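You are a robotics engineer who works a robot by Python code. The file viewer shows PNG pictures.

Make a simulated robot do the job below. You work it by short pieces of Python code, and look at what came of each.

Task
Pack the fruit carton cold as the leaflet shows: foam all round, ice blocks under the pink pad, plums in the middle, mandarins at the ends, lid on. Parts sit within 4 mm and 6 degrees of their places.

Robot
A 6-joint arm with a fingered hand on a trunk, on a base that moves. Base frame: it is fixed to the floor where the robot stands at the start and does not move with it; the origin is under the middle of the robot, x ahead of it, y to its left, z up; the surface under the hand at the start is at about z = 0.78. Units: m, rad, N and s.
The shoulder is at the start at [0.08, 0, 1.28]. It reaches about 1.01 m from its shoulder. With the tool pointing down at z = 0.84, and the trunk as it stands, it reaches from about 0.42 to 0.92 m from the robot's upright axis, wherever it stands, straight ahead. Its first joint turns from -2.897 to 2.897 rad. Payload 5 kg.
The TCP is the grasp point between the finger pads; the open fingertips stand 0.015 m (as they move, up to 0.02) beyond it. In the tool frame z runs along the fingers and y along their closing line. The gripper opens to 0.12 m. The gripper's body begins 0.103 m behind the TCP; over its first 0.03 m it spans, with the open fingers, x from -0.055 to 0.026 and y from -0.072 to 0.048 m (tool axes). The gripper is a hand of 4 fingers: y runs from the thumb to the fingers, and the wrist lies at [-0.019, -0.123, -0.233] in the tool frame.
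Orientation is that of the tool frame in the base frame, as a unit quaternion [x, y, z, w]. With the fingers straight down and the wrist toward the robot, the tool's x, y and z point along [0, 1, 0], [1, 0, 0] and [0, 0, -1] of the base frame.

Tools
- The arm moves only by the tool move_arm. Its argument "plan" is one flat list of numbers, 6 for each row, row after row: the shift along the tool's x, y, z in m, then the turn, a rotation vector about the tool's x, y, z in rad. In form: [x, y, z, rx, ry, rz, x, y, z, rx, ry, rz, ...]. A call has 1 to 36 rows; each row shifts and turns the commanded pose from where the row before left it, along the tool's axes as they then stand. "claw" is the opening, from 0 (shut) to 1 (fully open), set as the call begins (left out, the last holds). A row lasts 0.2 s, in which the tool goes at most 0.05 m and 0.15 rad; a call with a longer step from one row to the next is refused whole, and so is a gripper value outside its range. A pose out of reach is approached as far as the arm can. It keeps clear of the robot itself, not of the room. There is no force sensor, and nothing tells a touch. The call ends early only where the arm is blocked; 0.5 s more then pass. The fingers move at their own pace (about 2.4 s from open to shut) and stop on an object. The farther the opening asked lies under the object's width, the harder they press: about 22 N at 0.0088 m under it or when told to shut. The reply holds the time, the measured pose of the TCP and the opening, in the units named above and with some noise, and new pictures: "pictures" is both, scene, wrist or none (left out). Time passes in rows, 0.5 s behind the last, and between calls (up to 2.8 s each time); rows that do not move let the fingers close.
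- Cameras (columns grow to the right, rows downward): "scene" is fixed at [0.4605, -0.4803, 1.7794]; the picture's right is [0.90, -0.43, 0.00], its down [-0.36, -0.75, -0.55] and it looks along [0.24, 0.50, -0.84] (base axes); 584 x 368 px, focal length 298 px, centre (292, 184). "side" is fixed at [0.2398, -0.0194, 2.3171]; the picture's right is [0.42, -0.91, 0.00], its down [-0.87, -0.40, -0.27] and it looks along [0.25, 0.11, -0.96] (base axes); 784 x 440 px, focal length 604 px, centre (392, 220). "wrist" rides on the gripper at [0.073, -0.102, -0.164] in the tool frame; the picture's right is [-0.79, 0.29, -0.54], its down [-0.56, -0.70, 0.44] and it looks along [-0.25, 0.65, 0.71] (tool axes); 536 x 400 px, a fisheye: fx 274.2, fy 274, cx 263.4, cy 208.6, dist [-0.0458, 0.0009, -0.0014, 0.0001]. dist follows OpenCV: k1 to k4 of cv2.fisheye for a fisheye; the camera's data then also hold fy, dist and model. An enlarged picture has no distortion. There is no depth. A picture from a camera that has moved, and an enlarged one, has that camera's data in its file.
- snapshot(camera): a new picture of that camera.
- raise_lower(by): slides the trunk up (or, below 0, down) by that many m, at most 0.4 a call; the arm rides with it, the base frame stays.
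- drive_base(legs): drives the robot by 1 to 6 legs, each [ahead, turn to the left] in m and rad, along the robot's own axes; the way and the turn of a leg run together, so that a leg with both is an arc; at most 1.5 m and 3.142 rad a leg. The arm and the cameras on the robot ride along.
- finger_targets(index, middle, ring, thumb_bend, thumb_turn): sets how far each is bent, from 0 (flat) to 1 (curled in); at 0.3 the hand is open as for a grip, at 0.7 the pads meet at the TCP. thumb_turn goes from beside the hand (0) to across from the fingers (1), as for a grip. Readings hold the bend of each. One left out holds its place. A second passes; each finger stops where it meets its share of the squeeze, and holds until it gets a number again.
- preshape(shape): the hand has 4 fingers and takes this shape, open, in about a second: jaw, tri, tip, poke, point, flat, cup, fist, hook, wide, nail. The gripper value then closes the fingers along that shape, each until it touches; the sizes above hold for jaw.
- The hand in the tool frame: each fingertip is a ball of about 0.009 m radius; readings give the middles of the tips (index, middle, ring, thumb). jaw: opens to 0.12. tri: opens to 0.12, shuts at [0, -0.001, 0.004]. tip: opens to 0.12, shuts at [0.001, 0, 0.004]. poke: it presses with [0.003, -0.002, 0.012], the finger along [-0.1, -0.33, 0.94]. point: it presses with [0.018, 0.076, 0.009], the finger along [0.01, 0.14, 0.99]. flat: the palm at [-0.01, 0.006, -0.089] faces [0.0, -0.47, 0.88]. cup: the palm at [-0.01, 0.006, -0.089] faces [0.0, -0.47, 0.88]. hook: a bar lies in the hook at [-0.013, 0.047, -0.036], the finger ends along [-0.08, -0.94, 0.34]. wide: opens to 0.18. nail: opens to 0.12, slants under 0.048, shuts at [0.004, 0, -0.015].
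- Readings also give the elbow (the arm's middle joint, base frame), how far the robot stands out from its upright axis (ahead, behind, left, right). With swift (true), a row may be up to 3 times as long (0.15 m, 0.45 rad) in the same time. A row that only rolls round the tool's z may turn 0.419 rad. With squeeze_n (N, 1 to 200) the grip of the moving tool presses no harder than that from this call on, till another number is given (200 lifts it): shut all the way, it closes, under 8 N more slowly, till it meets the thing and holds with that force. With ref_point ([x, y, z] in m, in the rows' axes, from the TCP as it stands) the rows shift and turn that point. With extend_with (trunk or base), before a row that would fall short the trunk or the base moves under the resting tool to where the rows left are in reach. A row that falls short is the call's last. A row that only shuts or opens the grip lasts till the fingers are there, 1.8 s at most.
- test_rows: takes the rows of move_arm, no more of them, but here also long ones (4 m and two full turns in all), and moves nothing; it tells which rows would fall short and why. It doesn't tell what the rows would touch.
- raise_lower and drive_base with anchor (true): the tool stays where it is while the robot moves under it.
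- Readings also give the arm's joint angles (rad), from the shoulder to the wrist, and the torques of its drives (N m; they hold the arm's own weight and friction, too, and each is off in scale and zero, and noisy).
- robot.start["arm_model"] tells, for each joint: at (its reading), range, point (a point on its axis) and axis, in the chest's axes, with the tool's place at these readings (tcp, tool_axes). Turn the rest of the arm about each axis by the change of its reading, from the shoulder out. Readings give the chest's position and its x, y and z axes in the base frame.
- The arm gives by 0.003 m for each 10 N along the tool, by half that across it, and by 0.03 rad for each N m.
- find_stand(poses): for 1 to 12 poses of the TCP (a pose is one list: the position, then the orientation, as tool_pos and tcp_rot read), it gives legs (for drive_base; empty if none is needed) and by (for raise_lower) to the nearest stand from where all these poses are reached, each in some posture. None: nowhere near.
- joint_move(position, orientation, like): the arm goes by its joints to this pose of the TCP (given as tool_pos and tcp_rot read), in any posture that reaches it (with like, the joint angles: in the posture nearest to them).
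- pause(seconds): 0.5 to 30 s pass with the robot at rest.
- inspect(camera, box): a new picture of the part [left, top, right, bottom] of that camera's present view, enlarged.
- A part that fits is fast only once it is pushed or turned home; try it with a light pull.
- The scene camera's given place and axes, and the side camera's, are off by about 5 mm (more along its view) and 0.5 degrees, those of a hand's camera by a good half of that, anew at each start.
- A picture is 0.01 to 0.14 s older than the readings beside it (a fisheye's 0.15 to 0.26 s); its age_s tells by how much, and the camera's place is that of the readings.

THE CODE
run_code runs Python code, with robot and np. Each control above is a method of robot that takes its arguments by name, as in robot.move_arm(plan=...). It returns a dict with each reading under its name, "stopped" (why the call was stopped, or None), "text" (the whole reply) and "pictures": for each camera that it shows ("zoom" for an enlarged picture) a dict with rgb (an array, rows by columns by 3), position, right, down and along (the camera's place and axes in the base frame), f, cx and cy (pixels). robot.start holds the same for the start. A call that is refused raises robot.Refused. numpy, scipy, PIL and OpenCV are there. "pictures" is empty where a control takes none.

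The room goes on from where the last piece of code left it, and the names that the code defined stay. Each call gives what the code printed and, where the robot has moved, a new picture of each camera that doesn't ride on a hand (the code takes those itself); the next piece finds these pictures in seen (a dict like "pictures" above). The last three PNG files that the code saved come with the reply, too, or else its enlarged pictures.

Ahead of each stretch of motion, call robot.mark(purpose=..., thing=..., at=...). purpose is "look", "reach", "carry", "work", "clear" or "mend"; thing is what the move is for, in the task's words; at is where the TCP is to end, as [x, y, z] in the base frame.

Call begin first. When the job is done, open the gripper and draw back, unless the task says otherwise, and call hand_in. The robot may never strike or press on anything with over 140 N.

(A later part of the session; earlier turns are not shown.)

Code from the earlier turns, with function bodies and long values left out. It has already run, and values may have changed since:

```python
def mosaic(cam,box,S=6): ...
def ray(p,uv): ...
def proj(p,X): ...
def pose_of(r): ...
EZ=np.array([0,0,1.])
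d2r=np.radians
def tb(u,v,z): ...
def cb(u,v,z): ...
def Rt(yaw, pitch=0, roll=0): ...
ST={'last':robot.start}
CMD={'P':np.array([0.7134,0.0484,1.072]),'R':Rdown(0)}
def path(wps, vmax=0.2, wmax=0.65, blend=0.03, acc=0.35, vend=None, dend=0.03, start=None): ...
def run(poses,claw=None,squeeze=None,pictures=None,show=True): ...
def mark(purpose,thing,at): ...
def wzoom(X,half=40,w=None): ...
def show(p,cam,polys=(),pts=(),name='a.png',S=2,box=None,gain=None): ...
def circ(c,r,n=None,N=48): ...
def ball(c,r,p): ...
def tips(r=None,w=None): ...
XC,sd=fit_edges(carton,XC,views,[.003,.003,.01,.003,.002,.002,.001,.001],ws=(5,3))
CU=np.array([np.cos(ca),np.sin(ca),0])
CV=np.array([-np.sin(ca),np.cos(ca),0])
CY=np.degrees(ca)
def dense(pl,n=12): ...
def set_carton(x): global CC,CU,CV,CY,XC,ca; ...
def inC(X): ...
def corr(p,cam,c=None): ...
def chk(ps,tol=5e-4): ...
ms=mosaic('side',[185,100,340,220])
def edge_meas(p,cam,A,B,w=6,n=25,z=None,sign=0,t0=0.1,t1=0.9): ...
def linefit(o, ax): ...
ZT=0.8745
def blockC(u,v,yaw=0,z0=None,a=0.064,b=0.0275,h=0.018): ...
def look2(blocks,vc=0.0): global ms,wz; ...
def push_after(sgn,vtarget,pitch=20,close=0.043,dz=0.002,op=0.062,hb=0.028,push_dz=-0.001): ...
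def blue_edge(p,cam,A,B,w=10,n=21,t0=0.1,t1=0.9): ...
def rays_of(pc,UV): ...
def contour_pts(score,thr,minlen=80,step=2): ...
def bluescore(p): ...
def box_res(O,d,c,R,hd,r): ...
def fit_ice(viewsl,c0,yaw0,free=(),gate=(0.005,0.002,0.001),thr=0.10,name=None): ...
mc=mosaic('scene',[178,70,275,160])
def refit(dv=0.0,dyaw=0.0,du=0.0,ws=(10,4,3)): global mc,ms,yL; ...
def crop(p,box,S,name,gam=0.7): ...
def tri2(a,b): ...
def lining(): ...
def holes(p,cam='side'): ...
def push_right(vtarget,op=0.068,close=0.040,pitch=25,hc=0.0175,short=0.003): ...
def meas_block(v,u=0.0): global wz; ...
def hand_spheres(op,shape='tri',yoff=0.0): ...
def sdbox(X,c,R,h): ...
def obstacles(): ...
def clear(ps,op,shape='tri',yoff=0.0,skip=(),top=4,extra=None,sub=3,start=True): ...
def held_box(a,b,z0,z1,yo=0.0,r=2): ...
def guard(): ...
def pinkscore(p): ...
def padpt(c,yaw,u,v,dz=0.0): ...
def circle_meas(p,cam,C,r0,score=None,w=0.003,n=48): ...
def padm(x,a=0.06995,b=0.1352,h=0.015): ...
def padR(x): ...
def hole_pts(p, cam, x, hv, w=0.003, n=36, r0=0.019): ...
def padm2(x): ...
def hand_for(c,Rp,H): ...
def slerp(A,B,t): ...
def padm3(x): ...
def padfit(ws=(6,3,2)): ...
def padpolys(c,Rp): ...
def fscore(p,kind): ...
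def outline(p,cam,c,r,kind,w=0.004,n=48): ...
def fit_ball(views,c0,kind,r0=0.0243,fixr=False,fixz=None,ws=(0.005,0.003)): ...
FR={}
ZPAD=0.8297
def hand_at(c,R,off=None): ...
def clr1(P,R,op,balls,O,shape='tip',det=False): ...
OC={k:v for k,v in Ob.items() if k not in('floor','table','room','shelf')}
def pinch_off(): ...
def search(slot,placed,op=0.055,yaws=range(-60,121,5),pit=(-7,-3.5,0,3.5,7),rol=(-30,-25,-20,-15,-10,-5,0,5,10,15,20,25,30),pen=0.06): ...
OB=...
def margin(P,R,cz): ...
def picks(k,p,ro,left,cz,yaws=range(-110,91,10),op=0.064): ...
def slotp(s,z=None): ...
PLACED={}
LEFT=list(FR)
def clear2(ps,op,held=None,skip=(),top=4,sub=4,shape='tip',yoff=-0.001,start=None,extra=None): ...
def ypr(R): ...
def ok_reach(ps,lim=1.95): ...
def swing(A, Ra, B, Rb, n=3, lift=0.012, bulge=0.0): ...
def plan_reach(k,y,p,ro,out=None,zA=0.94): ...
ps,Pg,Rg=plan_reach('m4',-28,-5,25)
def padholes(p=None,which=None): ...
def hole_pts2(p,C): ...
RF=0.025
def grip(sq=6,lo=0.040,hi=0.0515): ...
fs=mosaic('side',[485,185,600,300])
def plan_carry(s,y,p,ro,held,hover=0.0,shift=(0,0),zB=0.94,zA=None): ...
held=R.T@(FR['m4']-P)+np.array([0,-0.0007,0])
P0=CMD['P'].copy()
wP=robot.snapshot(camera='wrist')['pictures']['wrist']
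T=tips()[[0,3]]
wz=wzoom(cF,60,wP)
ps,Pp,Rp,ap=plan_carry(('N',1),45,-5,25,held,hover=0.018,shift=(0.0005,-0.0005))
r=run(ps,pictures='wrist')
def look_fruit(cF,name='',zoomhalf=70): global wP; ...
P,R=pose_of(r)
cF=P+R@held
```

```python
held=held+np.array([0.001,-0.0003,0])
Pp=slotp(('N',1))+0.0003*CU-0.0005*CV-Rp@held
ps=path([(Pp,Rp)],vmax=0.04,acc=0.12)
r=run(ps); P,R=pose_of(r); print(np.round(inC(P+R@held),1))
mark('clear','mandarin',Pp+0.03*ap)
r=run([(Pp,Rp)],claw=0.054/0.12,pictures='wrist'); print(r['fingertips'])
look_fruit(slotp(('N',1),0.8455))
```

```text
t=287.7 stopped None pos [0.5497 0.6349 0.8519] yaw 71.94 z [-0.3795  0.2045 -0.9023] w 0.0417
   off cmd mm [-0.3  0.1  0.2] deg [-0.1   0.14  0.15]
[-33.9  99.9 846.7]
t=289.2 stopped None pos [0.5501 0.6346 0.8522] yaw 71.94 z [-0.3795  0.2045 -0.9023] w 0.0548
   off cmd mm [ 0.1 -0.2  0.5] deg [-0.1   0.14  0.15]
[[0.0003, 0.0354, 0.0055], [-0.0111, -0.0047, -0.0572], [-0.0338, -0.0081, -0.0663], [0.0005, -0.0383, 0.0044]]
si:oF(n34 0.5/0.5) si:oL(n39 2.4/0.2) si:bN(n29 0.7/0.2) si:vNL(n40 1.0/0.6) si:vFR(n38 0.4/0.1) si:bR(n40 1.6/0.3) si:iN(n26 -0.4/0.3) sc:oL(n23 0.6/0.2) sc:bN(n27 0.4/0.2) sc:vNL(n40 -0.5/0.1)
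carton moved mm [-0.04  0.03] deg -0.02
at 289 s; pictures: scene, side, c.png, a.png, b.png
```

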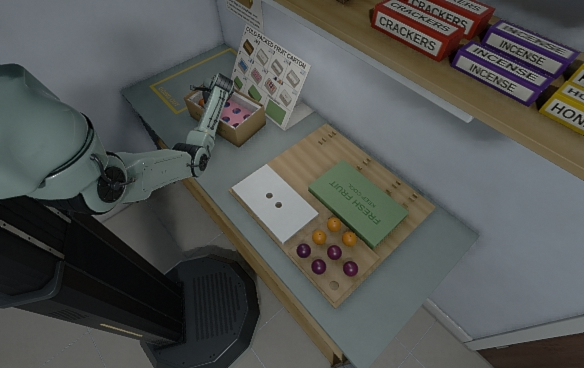

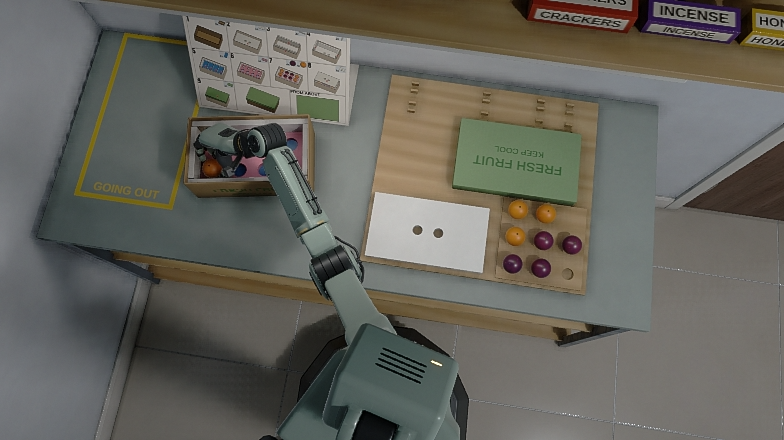

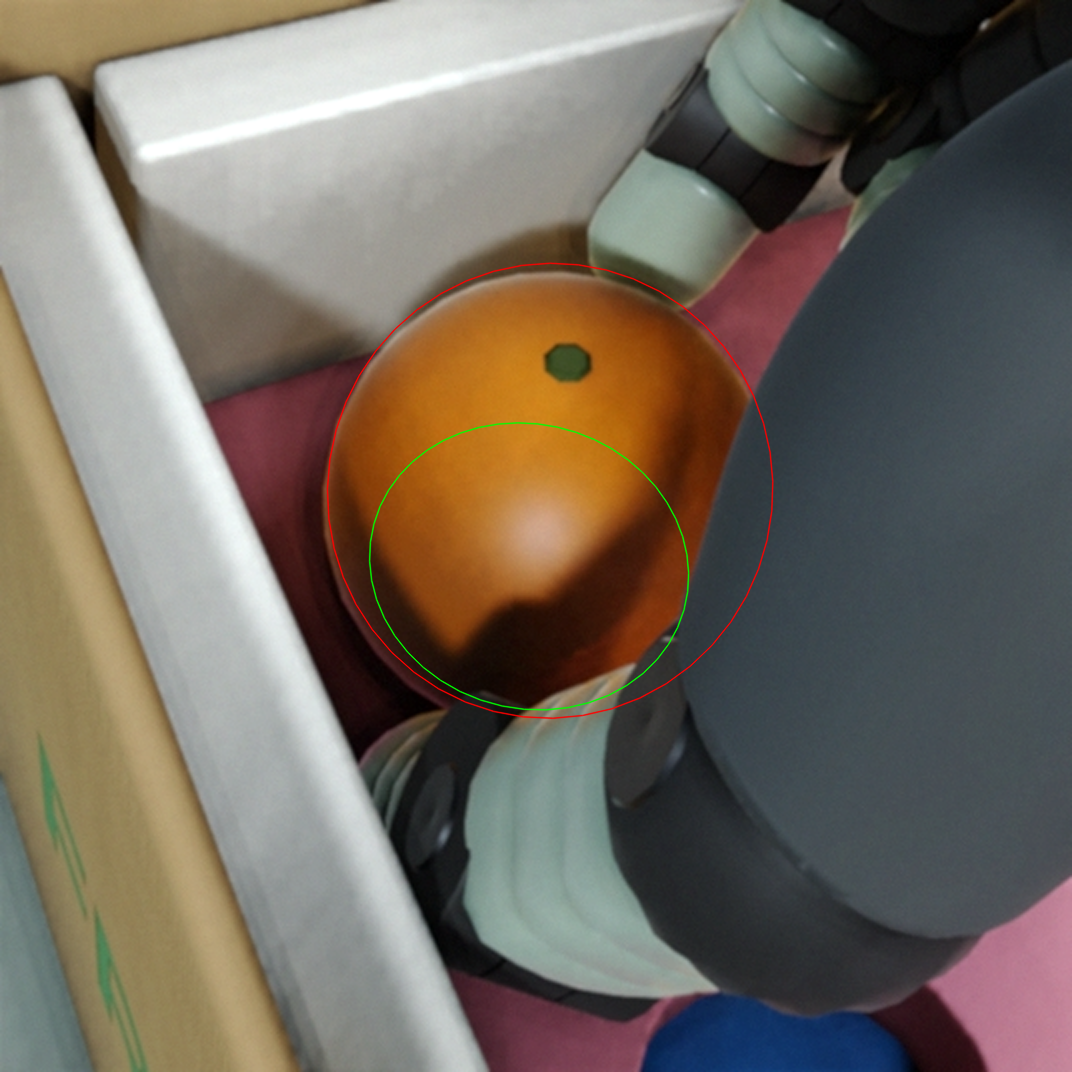

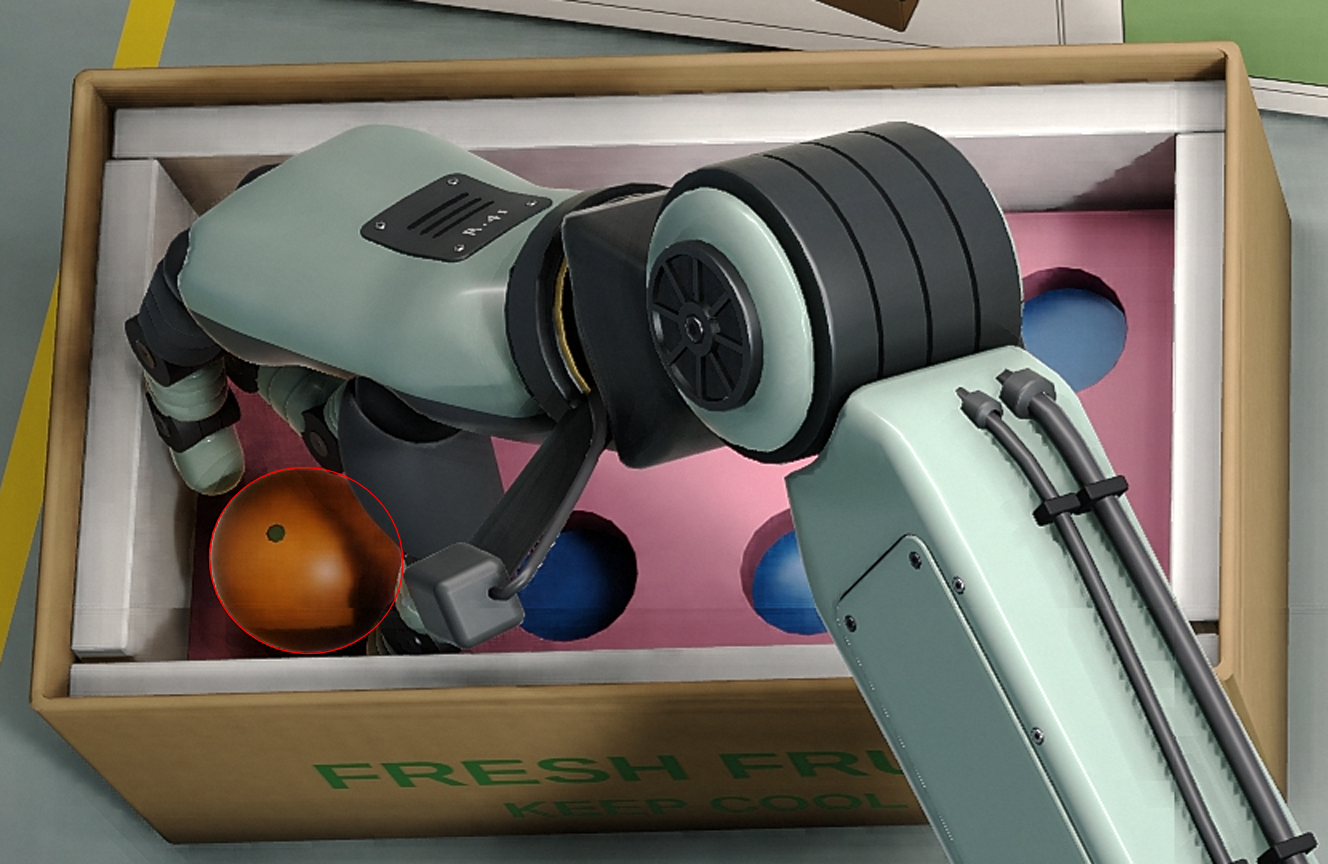

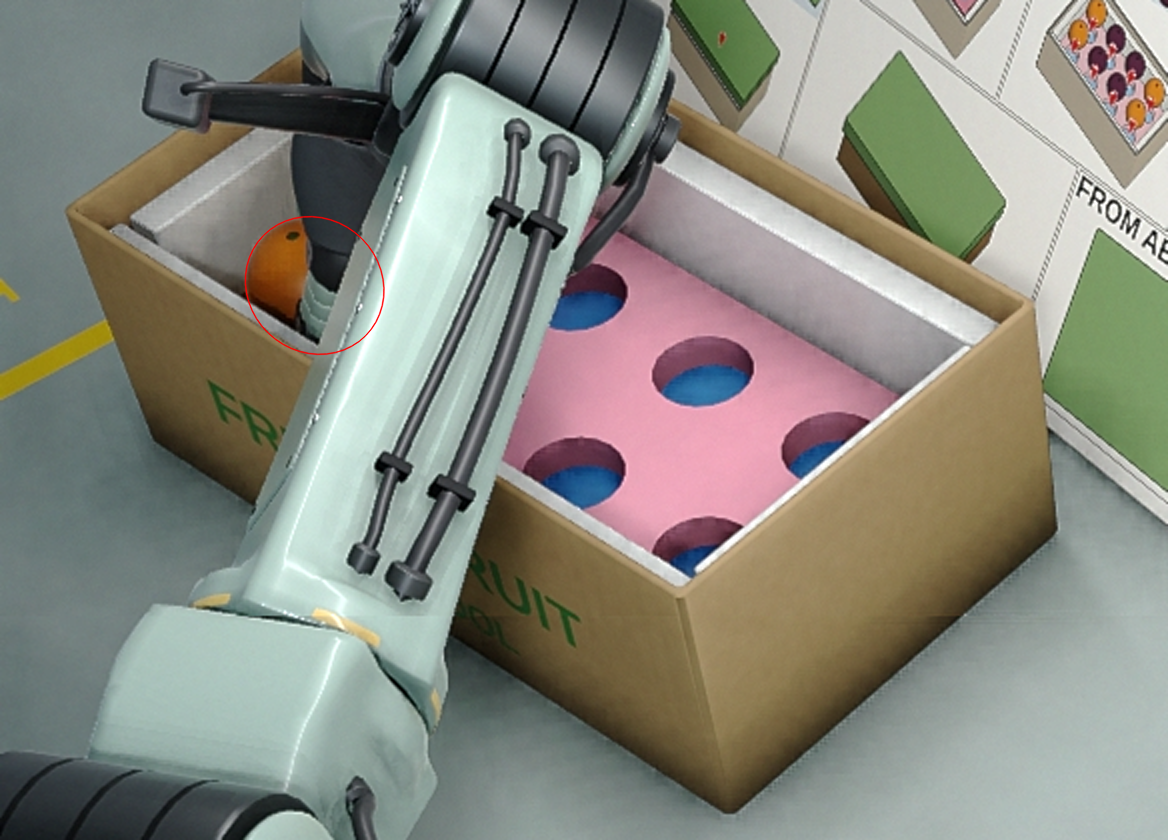

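```python
PLACED[('N',1)]=slotp(('N',1),0.8455); ZFR=0.8463
def retreat(ap,z=0.905):
    P,R=CMD['P'],CMD['R']; A=P+ap*(z-P[2])/ap[2]
    ps=path([(A,R)],vmax=0.15,acc=0.3); chk(ps); clear2(ps,0.054,skip=('pad',))
    mark('clear','fruit',A); return run(ps)
def best_pick(k,p,ro,yaws,op=0.066):
    out=[]
    for y in yaws:
        R=Rt(y,p,ro); P=hand_at(FR[k],R); ap=(EZ-R[:,2])/2
        d=min(clr1(P+t*ap,R,op,{j:FR[j] for j in LEFT if j!=k},{a:b for a,b in OB.items() if a!='board'}) for t in (0,0.012,0.025))
        m=margin(P,R,1.319); m2=margin(P+0.09*ap,R,1.319)
        if m and m2 and min(m[0],m2[0])>-1.94: out.append((y,round(float(d),1)))
    return out
for k in ('m1','m2','m3'): print(k,[o for o in best_pick(k,-5,25,range(-70,60,3)) if o[1]>4])
r=retreat(ap)
```

```text
m1 [(-46, 4.1), (-43, 5.7), (-40, 7.1), (-37, 5.2)]
m2 [(-52, 4.1), (-49, 5.9), (-46, 7.8), (-43, 9.2), (-40, 7.3), (-37, 5.5)]
m3 [(-43, 5.4), (-40, 7.2), (-37, 7.6), (-34, 5.3)]
rows 5 err 0.0000 j6 1.29 elbow bend 1.10 elbow z 1.02
clearance mm: [('itip', "('N', 1)", 2.1, 0), ('ttip', "('N', 1)", 2.4, 0), ('tIP', 'fN', 2.8, 0), ('iDIP', 'fL', 2.9, 0)]
t=290.6 stopped None pos [0.5593 0.6291 0.9038] yaw 71.92 z [-0.3756  0.206  -0.9036] w 0.0537
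   off cmd mm [-1.2  0.1 -1.2] deg [-0.02 -0.1   0.11]
at 291 s; pictures: scene, side
```

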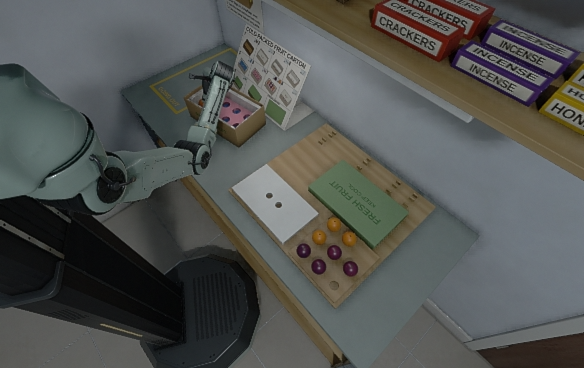

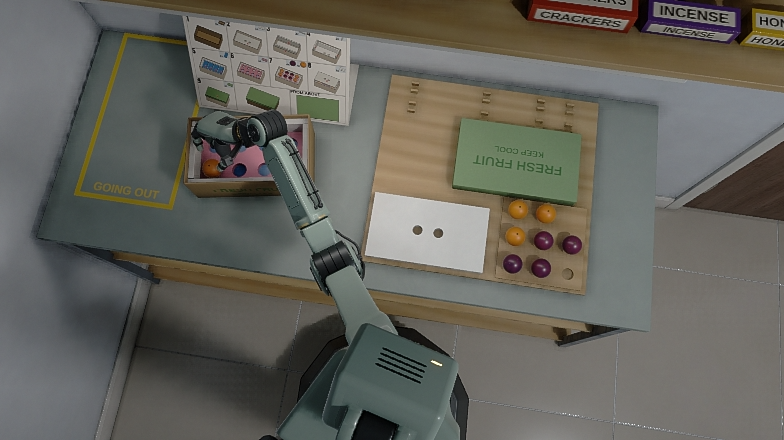

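```python
def go_pick(k,y,p,ro,op=0.066,minc=3.5,zA=0.94):
    global wP,Pg,Rg
    ps,Pg,Rg=plan_reach(k,y,p,ro,out=EZ-0.5*CMD['R'][:,2]+0.3*(tb(0,-1,0)-tb(0,0,0)),zA=zA)
    chk(ps); assert clear2(ps,op,top=5)>minc
    mark('reach','mandarin' if k[0]=='m' else 'plum',Pg)
    r=run(ps,claw=op/0.12,pictures='wrist'); assert not r['stopped']
    wP=robot.snapshot(camera='wrist')['pictures']['wrist']; P,R=pose_of(r); print('fruit in tool mm',np.round(1000*R.T@(FR[k]-P),1))
    view_pick(k)
def view_pick(k,c=None):
    global fs
    c=FR[k] if c is None else c
    T=tips()[[0,3]]; wz=wzoom(c,75,wP)
    show(wz,'wrist',[ball(T[0],0.009,corr(wz,'wrist')),ball(T[1],0.009,corr(wz,'wrist')),ball(c,RF,corr(wz,'wrist')),T],name='c.png',S=1.6)
    x,e,n=fit_ball([(wz,'wrist')],c,k[0],r0=0.0245,fixr=True,fixz=c[2]); P,R=pose_of(ST['last']); print('by wrist, in tool mm',np.round(1000*R.T@(x[:3]-P),1),round(e,2),n)
    fs=mosaic('side',[485,185,600,300])
    show(fs,'side',[ball(T[0],0.009,corr(fs,'side')),ball(T[1],0.009,corr(fs,'side')),ball(c,RF,corr(fs,'side')),T],name='a.png',S=1.3,box=(0,0,690,690))
go_pick('m2',-43,-5,25)
refit(); 
x,e,n=fit_ball([(ms,'side'),(mc,'scene')],PLACED[('N',1)],'m',r0=0.0245,fixr=True); print('N1',np.round(inC(x[:3]),1),e,n)
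crop(ms,(50,60,880,600),1.3,'b.png',0.8)
```

```text
bulge 0
rows 25 err 0.0000 j6 1.56 elbow bend 1.22 elbow z 0.91
clearance mm: [('tnail', 'board', 6.3, 24), ('itip', 'm2', 8.1, 24), ('ttip', 'm2', 8.2, 24), ('inail', 'lid', 9.2, 24), ('ttip', 'm1', 9.8, 24)]
t=296.0 stopped None pos [ 0.8065 -0.1965  0.8222] yaw -43.24 z [ 0.3468  0.2521 -0.9034] w 0.0644
   off cmd mm [-1.2  0.8 -0.4] deg [-0.1   0.02 -0.25]
fruit in tool mm [0.9 0.4 7.4]
by wrist, in tool mm [0.1 0.  7. ] 0.12 37
si:oF(n37 0.1/0.6) si:oL(n40 1.2/0.3) si:bN(n40 0.4/0.3) si:vNL(n40 0.7/0.6) si:vFR(n39 -0.1/0.2) si:bR(n40 0.8/0.2) si:iN(n40 -0.6/0.3) sc:oL(n39 -0.2/0.1) sc:bN(n40 0.3/0.1) sc:vNL(n40 -0.4/0.0)
carton moved mm [-0.1  -0.36] deg 0.08
N1 [-33.8 100.3 845.3] 0.2540270952163075 86
at 296 s; pictures: scene, side, c.png, a.png, b.png
```

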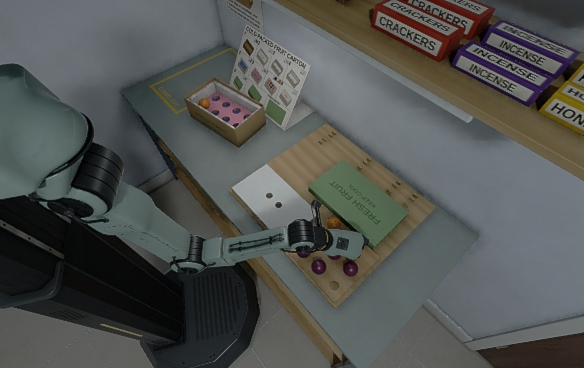

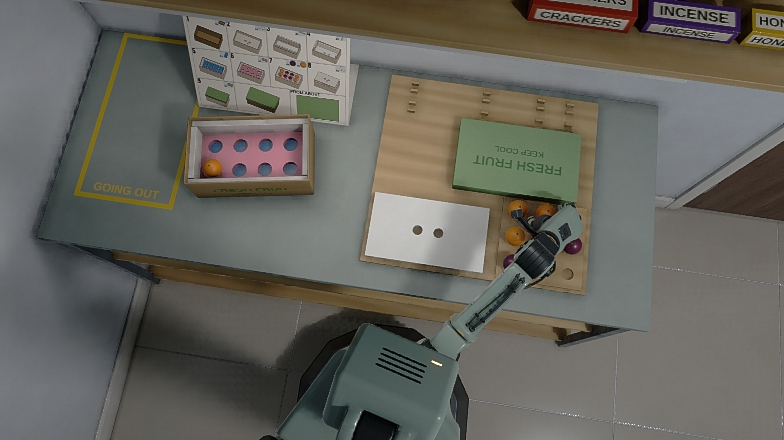

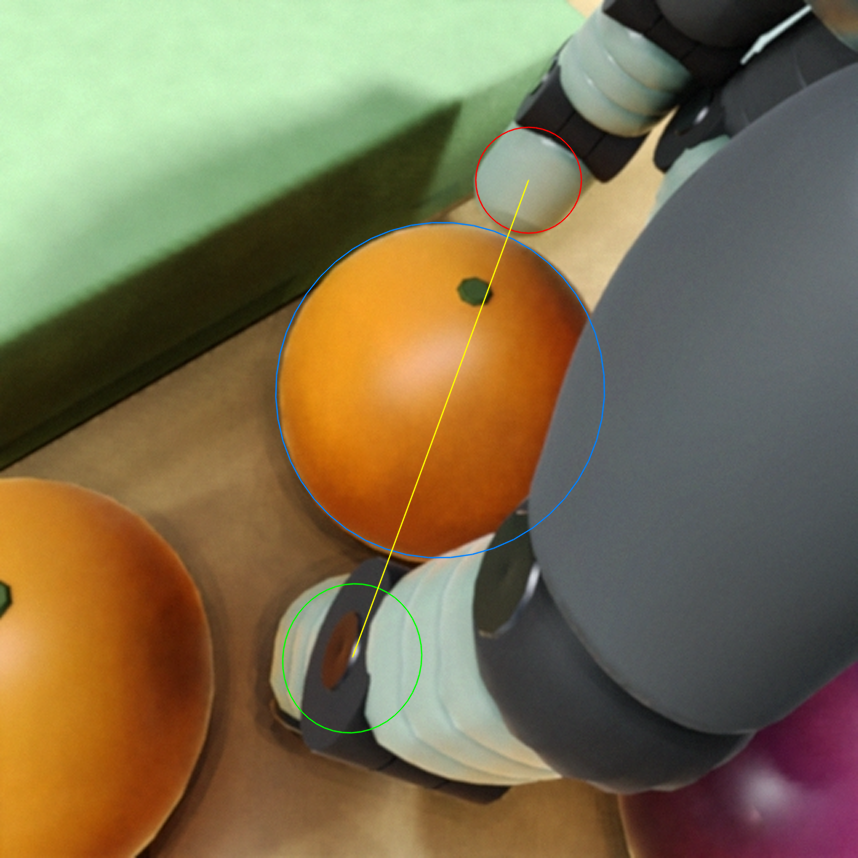

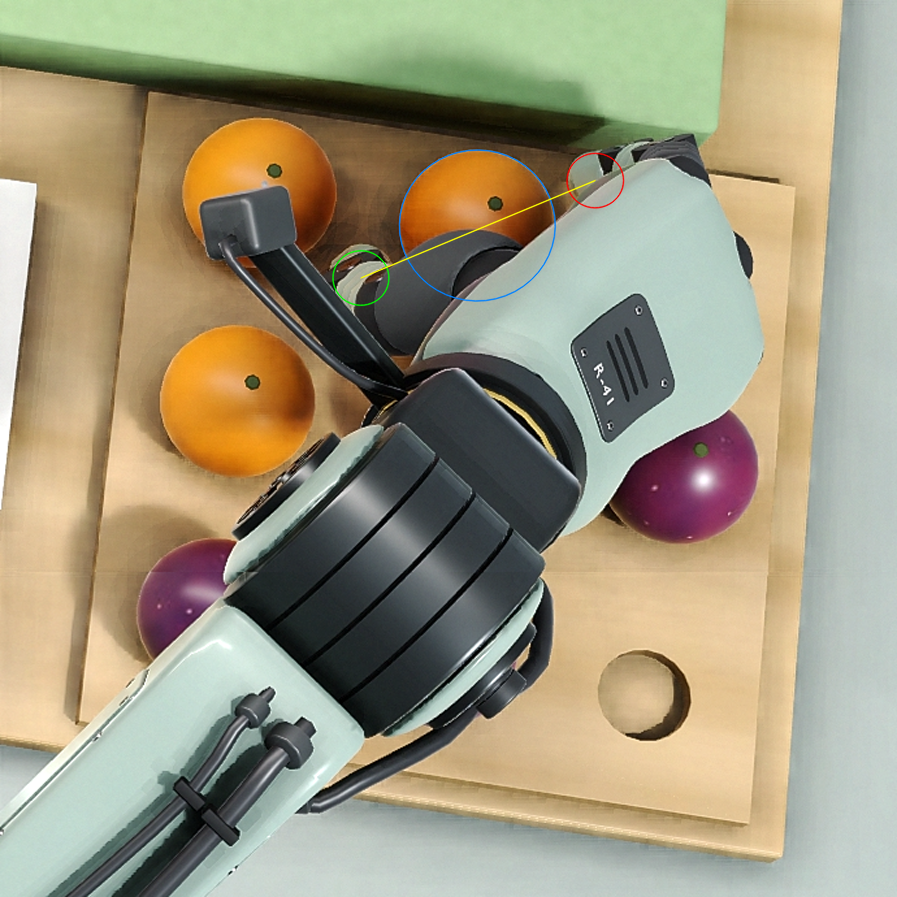

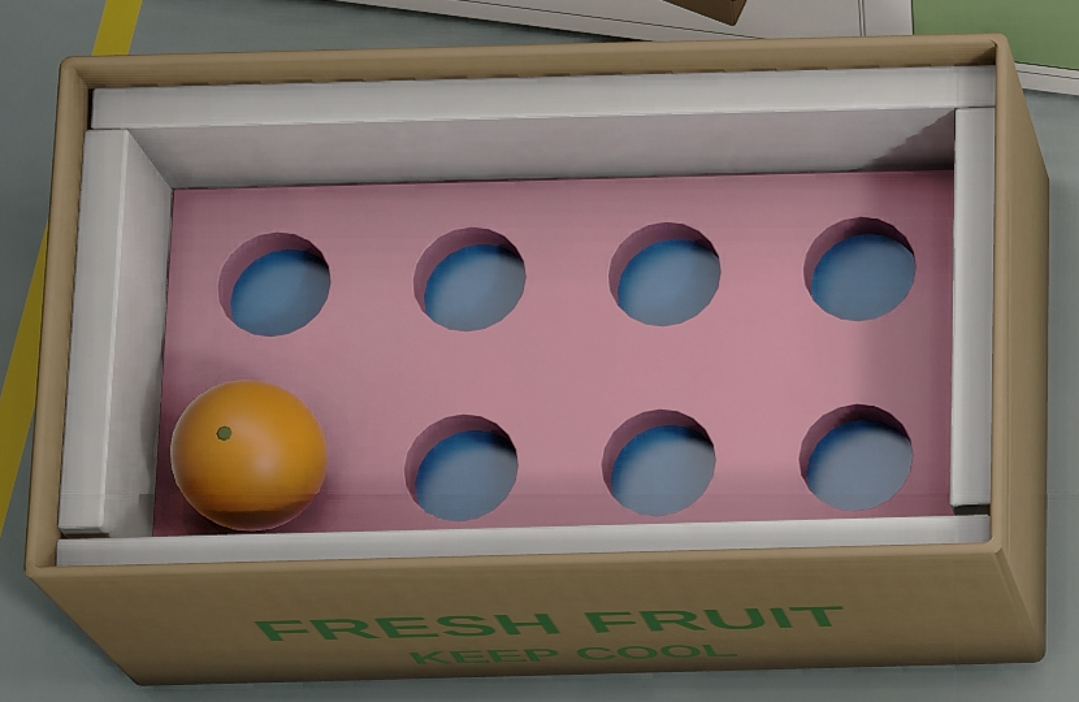

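```python
def soft_refit():
    old=np.array(XC).copy(); refit()
    if np.linalg.norm(np.array(XC)[:2]-old[:2])<0.0007 and abs(XC[2]-old[2])<d2r(0.2): set_carton(list(old))
def stem(c,p=None,cam='side'):
    p=p or ms; q=corr(p,cam); u=proj(q,c+0.025*EZ); a=p['rgb'].astype(float); x0,y0=int(u[0])-30,int(u[1])-30; s=a[y0:y0+60,x0:x0+60]
    m=(s[...,1]>s[...,0]*0.98)&(s[...,1]>s[...,2]*1.15)
    if m.sum()<10: return None
    ys,xs=np.nonzero(m); O,D=ray(q,np.array([x0+xs.mean()+0.5,y0+ys.mean()+0.5])); D=D/np.linalg.norm(D); b=(c-O)@D; h=np.sqrt(max(0.025**2-(np.linalg.norm(c-O)**2-b*b),0)); n=(O+D*(b-h)-c)/0.025
    return np.round(np.degrees([np.arcsin(n@CU),np.arcsin(n@CV)]),1)
def check_fruits():
    for s in PLACED:
        x,e,n=fit_ball([(ms,'side'),(mc,'scene')],slotp(s,0.8453),'m' if s[1] in(1,4) else 'p',r0=0.0245,fixr=True,fixz=0.8453)
        print(s,np.round(inC(x[:3])-inC(slotp(s,0.8453)),1)[:2],'res %.2f n %d'%(e,n),'stem',stem(x[:3]))
check_fruits()
def look_fruit(cF,kind='m',zoomhalf=75):
    global wP
    wP=robot.snapshot(camera='wrist')['pictures']['wrist']; soft_refit()
    wz=wzoom(cF,zoomhalf,wP)
    hs=[circ(slotp((a,b),ZPAD),0.019) for a in 'FN' for b in (1,2,3,4)]
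    lin=dense(np.array([cb(.0722,.138,ZT),cb(.0722,-.1365,ZT),cb(-.0722,-.1365,ZT),cb(-.0722,.138,ZT),cb(.0722,.138,ZT)]))
    q=corr(wz,'wrist'); lin=lin[((lin-q['position'])@q['along'])>0.05]
    show(wz,'wrist',[ball(cF,RF,q)]+[h for h in hs if np.linalg.norm(h.mean(0)-cF)<0.09],name='c.png',S=1.6)
    show(ms,'side',[ball(cF,RF,corr(ms,'side'))],name='a.png',S=1.3,box=(50,60,880,600))
    for nm,v in (('wrist',[(wz,'wrist')]),('side',[(ms,'side')])):
        try:
            x,e,n=fit_ball(v,cF,kind,r0=0.0245,fixr=True,fixz=cF[2]); print('  by',nm,np.round(inC(x[:3]),1),'res %.2f n %d'%(e,n))
        except Exception as ex: print('  by',nm,'not seen')
def take(k,s,y,p,ro,hover,shift=(0,0),minc=3):
    global held,Pp,Rp,ap,SLOT
    P,R=pose_of(ST['last']); held=R.T@(FR[k]-P)+np.array([0,-0.0007,0])
    if k in LEFT: LEFT.remove(k)
    ps,Pp,Rp,ap=plan_carry(s,y,p,ro,held,hover=hover,shift=shift); SLOT=s
    chk(ps); assert clear2(ps,0.047,held=held,top=4,yoff=-0.003,skip=(('fruit','pad'),('fruit','board')))>minc
    clear2([(Pp,Rp)],0.053,top=4,start=(Pp+0.018*ap,Rp))
    r=grip(); assert 0.038<r['gripper_width']<0.0515
    mark('carry','mandarin' if k[0]=='m' else 'plum',Pp)
    r=run(ps,pictures='wrist'); assert not r['stopped']; print(r['fingertips'])
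    P,R=pose_of(r); cF=P+R@held; print('fruit at',np.round(inC(cF),1),'aim',np.round(inC(CMD['P']+Rp@held),1)); look_fruit(cF,k[0])
take('m2',('F',1),-45,-5,25,0.015,shift=(-0.0005,-0.0005))
```

```text
('N', 1) [0.2 0.1] res 0.25 n 87 stem [-3.6  2.5]
bulge 0
rows 28 err 0.0000 j6 1.71 elbow bend 0.93 elbow z 0.91
clearance mm: [('tIP', 'fL', 5.8, 27), ('ttip', 'fL', 7.4, 27), ('tnail', 'fL', 7.5, 27), ('tnail', 'board', 7.8, 0)]
clearance mm: [('tnail', 'pad', 2.5, 0), ('tIP', 'fL', 2.6, 0), ('iDIP', 'fF', 4.5, 0), ('tIP', "('N', 1)", 4.6, 0)]
t=297.3 stopped None pos [ 0.8064 -0.1967  0.822 ] yaw -43.24 z [ 0.3468  0.2521 -0.9034] w 0.0462
   off cmd mm [-1.3  0.6 -0.6] deg [-0.1   0.02 -0.25]
[[-0.0005, 0.0297, 0.0036], [-0.011, -0.0034, -0.0588], [-0.0322, -0.0081, -0.0685], [0.0002, -0.0334, 0.0038]]
t=303.5 stopped None pos [0.6025 0.6602 0.8658] yaw -18.31 z [ 0.2049  0.3762 -0.9036] w 0.0439
   off cmd mm [-0.8  1.6 -1.8] deg [-0.01  0.19 -0.12]
[[-0.0007, 0.0289, 0.0046], [-0.0109, -0.0021, -0.0698], [-0.0331, -0.0051, -0.0775], [0.0002, -0.0334, 0.0038]]
fruit at [ 30.7  99.5 859.5] aim [ 30.7  97.8 861.3]
si:oF(n31 0.3/0.5) si:oL(n27 2.1/0.3) si:bN(n35 0.4/0.3) si:vNL(n7 -1.3/1.2) si:vFR(n39 0.8/0.1) si:bR(n40 1.7/0.2) si:iN(n36 -0.7/0.4) sc:oL(n11 0.8/0.9) sc:bN(n40 0.3/0.2) sc:vNL(n40 -0.1/0.1)
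carton moved mm [-0.05  0.39] deg 0.04
  by wrist [ 30.7  99.  859.5] res 0.08 n 31
  by side not seen
at 303 s; pictures: scene, side, c.png, a.png
```

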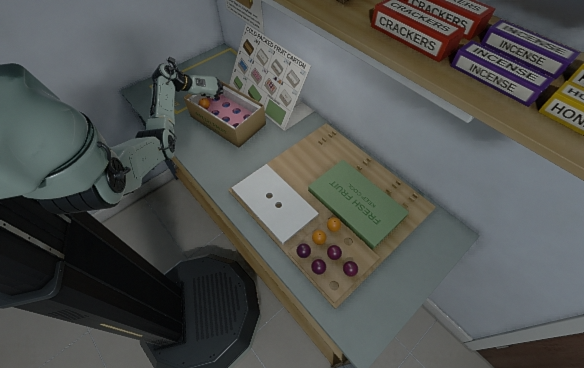

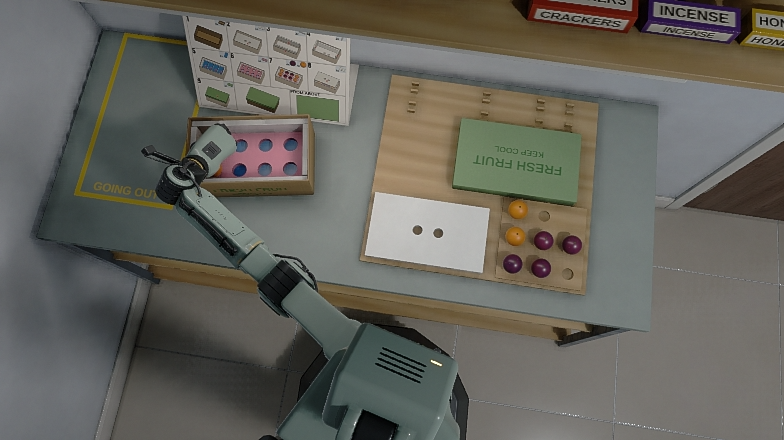

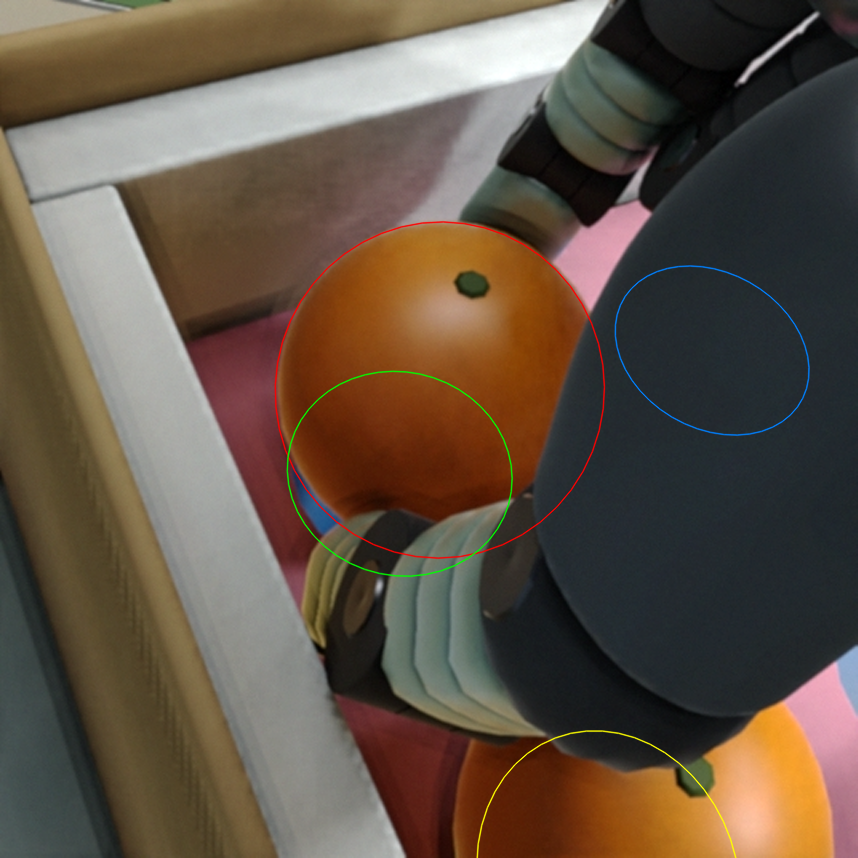

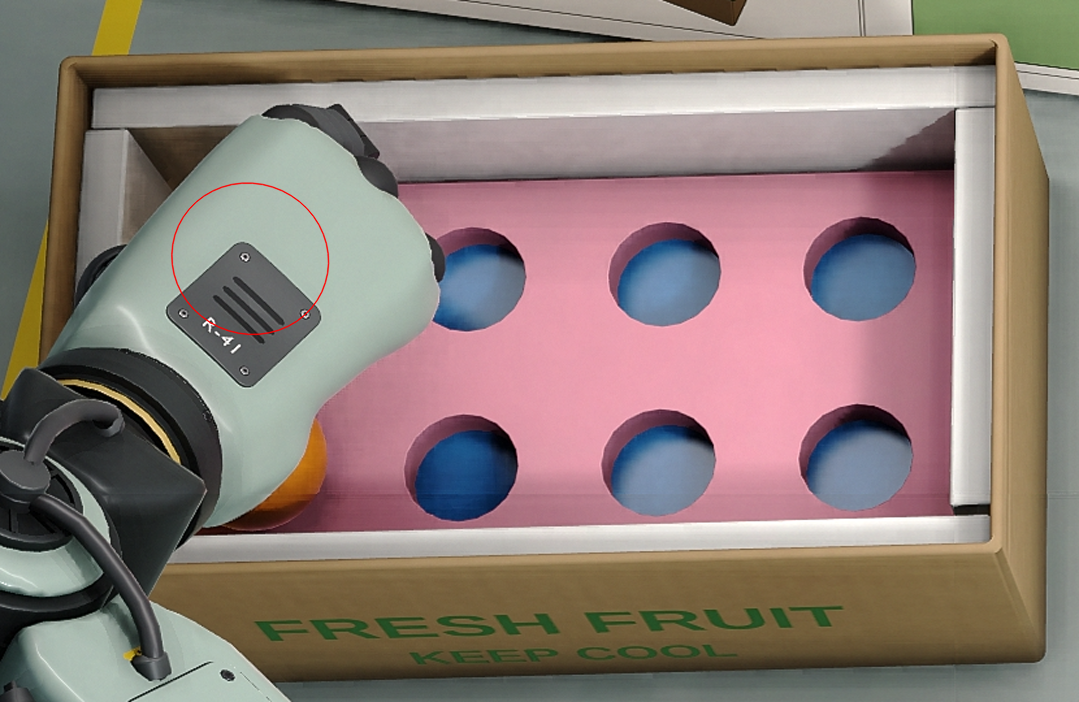

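```python
def wall_check(s):
    su=1 if s[0]=='F' else -1; v0=inC(slotp(s))[1]/1000; wz=wzoom(slotp(s,ZT),110,wP); out=[]
    segs=[('u',cb(su*.0722,v0-0.02,ZT),cb(su*.0722,min(v0+0.035,0.132),ZT),0,su*72.2)] if s[1]<3 else [('u',cb(su*.0722,max(v0-0.035,-0.132),ZT),cb(su*.0722,v0+0.02,ZT),0,su*72.2)]
    if s[1]==1: segs.append(('v',cb(su*.062,.1382,ZT),cb(su*.012,.1382,ZT),1,138.2))
    if s[1]==4: segs.append(('v',cb(su*.062,-.1365,ZT),cb(su*.012,-.1365,ZT),1,-136.5))
    for nm,A,B,ax,nom in segs:
        o=edge_meas(wz,'wrist',A,B,w=9); print('  wall',nm,'seen minus model: %.1f +- %.1f'%(np.median(o[:,ax])-nom,np.median(np.abs(o[:,ax]-np.median(o[:,ax])))))
    show(wz,'wrist',[np.array([A,B]) for nm,A,B,ax,nom in segs]+[circ(slotp((a,b),ZPAD),0.019) for a in 'FN' for b in (1,2,3,4) if np.linalg.norm(slotp((a,b))-slotp(s))<0.1],name='b.png',S=2)
wall_check(('F',1))
```

```text
wall u seen minus model: 0.9 +- 0.0
  wall v seen minus model: -2.0 +- 0.1
at 303 s; pictures: b.png
```

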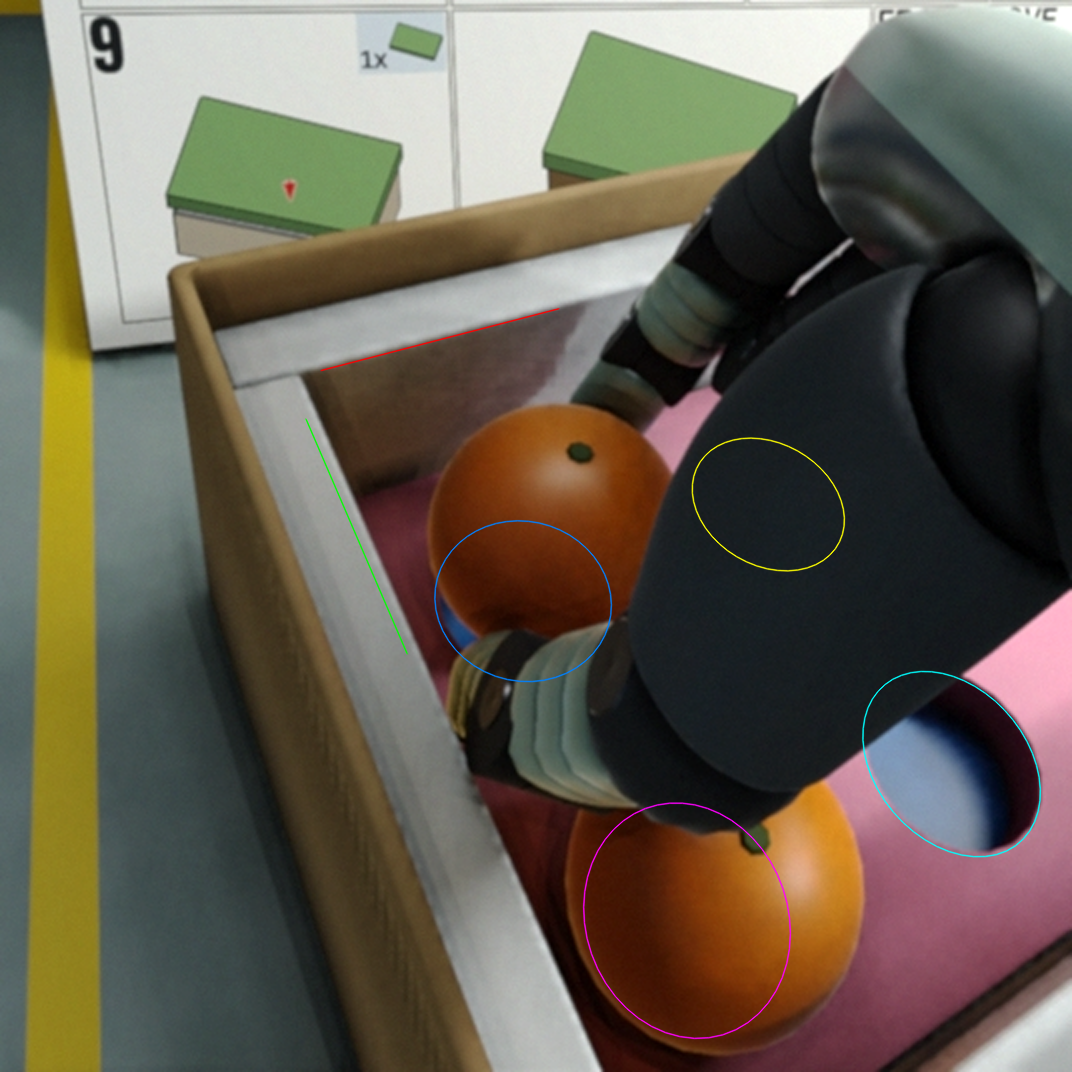

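```python
def setdown(du=0,dv=0,dz=0,op=0.0535,kind='m'):
    global Pp
    Pp=Pp+(du*CU+dv*CV+dz*EZ)/1000
    if np.linalg.norm(Pp-CMD['P'])>0.0005:
        r=run(path([(Pp,Rp)],vmax=0.04,acc=0.12)); P,R=pose_of(r); print('fruit at',np.round(inC(P+R@held),1)); assert not r['stopped']
    mark('clear','mandarin' if kind=='m' else 'plum',Pp+0.05*ap)
    r=run([(Pp,Rp)],claw=op/0.12,pictures='wrist'); print(r['fingertips'])
    PLACED[SLOT]=slotp(SLOT,0.8453); look_fruit(PLACED[SLOT],kind)
setdown(1.0,-2.2,0.8)
```

```text
t=304.7 stopped None pos [0.6059 0.6611 0.8513] yaw -18.27 z [ 0.206   0.3751 -0.9038] w 0.0439
   off cmd mm [-0.9  1.  -2.1] deg [-0.09  0.1  -0.08]
fruit at [ 34.1  98.8 845. ]
t=306.2 stopped None pos [0.6062 0.6616 0.8515] yaw -18.27 z [ 0.206   0.3751 -0.9038] w 0.0526
   off cmd mm [-0.6  1.5 -1.9] deg [-0.09  0.1  -0.08]
[[0.0005, 0.0348, 0.0048], [-0.0117, -0.0044, -0.058], [-0.0324, -0.0086, -0.0679], [-0.0007, -0.0363, 0.003]]
si:oF(n34 0.2/0.5) si:oL(n26 2.4/0.3) si:bN(n34 0.5/0.4) si:vNL(n8 0.3/0.8) si:vFR(n39 0.5/0.1) si:bR(n40 1.4/0.2) si:iN(n36 -0.5/0.4) sc:oL(n15 1.0/1.1) sc:bN(n40 0.3/0.2) sc:vNL(n40 -0.2/0.0)
carton moved mm [-0.01  0.26] deg 0.04
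  by wrist [ 34.1  99.2 845.3] res 0.17 n 33
  by side not seen
at 306 s; pictures: scene, side, c.png, a.png
```

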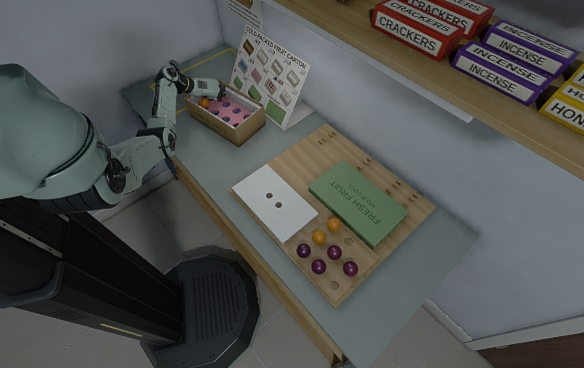

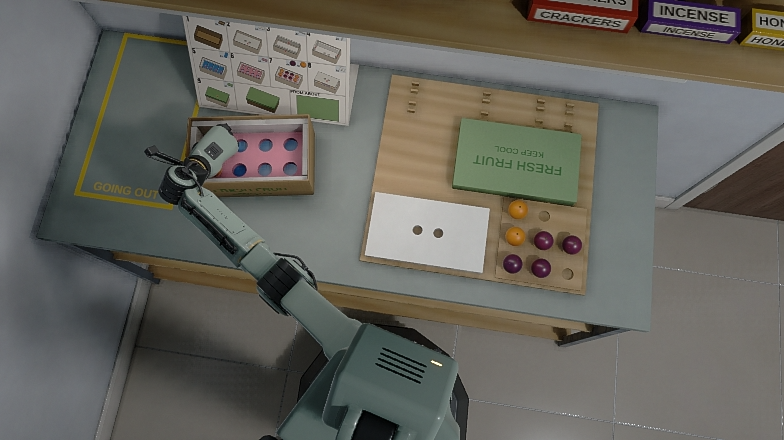

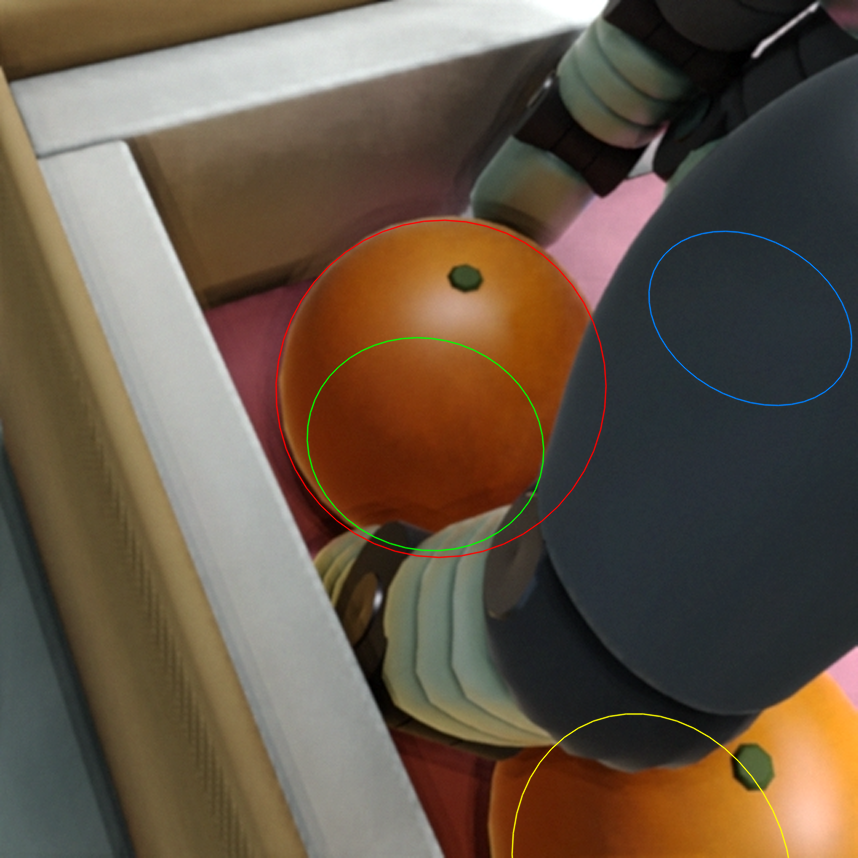

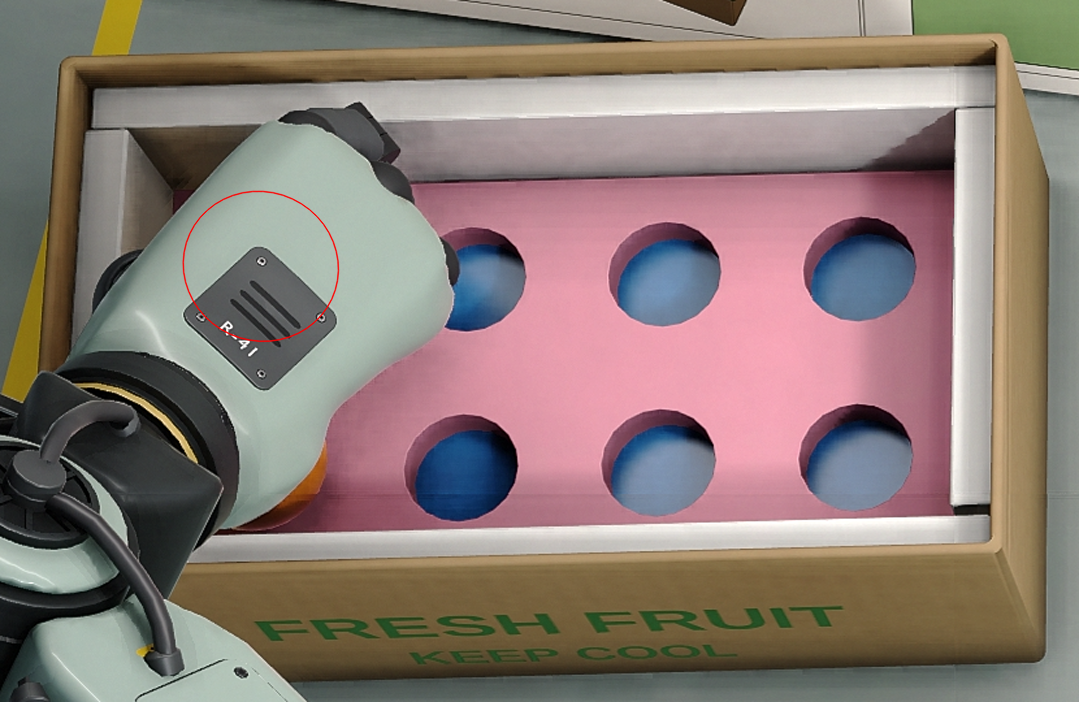

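```python
for k in ('m1','m3'): print(k,[o for o in best_pick(k,0,-25,range(-70,90,3)) if o[1]>5])
for s,y,oth in ((('N',4),-45,('F',4)),(('F',4),45,('N',4))):
    for yy,p in ((y,0),(y+2,0),(y-2,0),(y,-3),(y,3)):
        R=Rt(CY+yy,p,-25); print(s,yy,p,clr1(hand_at(slotp(s),R),R,0.0535,{'o':slotp(oth,0.8453)},OC,det=True))
r=retreat(ap)
```

```text
m1 [(-52, 7.5), (-49, 5.9), (71, 6.8), (74, 8.7), (77, 10.7), (80, 12.7), (83, 14.8)]
m3 [(-43, 9.2), (-40, 11.3), (-37, 13.4), (-34, 14.1), (-31, 11.8), (-28, 9.4), (-25, 7.2), (53, 6.0), (56, 7.9), (59, 9.8), (62, 11.9), (65, 14.0), (68, 14.2), (71, 11.9)]
('N', 4) -45 0 [(3.2, 'tIP', 'fN'), (4.5, 'iDIP', 'fR'), (7.4, 'inail', 'pad')]
('N', 4) -43 0 [(1.8, 'tIP', 'fN'), (5.9, 'iDIP', 'fR'), (6.5, 'iDIP', 'o')]
('N', 4) -47 0 [(3.3, 'iDIP', 'fR'), (4.2, 'tnail', 'fN'), (7.4, 'inail', 'pad')]
('N', 4) -45 -3 [(2.3, 'tIP', 'fN'), (4.9, 'inail', 'fR'), (7.6, 'tnail', 'pad')]
('N', 4) -45 3 [(3.1, 'tnail', 'fN'), (4.0, 'iDIP', 'fR'), (5.4, 'inail', 'pad')]
('F', 4) 45 0 [(3.9, 'iDIP', 'fF'), (4.4, 'tIP', 'fR'), (7.4, 'inail', 'pad')]
('F', 4) 47 0 [(3.0, 'tIP', 'fR'), (5.2, 'iDIP', 'fF'), (7.4, 'inail', 'pad')]
('F', 4) 43 0 [(2.6, 'iDIP', 'fF'), (5.4, 'tnail', 'fR'), (7.4, 'inail', 'pad')]
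('F', 4) 45 -3 [(3.5, 'tIP', 'fR'), (4.2, 'inail', 'fF'), (7.6, 'tnail', 'pad')]
('F', 4) 45 3 [(3.3, 'iDIP', 'fF'), (4.3, 'tnail', 'fR'), (5.4, 'inail', 'pad')]
rows 5 err 0.0000 j6 1.43 elbow bend 0.90 elbow z 1.05
clearance mm: [('ttip', "('F', 1)", 1.0, 0), ('iDIP', 'fF', 3.4, 0), ('inail', 'fF', 3.8, 0), ('itip', "('F', 1)", 4.2, 0)]
t=307.6 stopped None pos [0.6006 0.6494 0.9031] yaw -18.25 z [ 0.2048  0.3766 -0.9035] w 0.0531
   off cmd mm [-0.6 -0.5 -1.9] deg [-0.    0.16 -0.06]
at 308 s; pictures: scene, side
```

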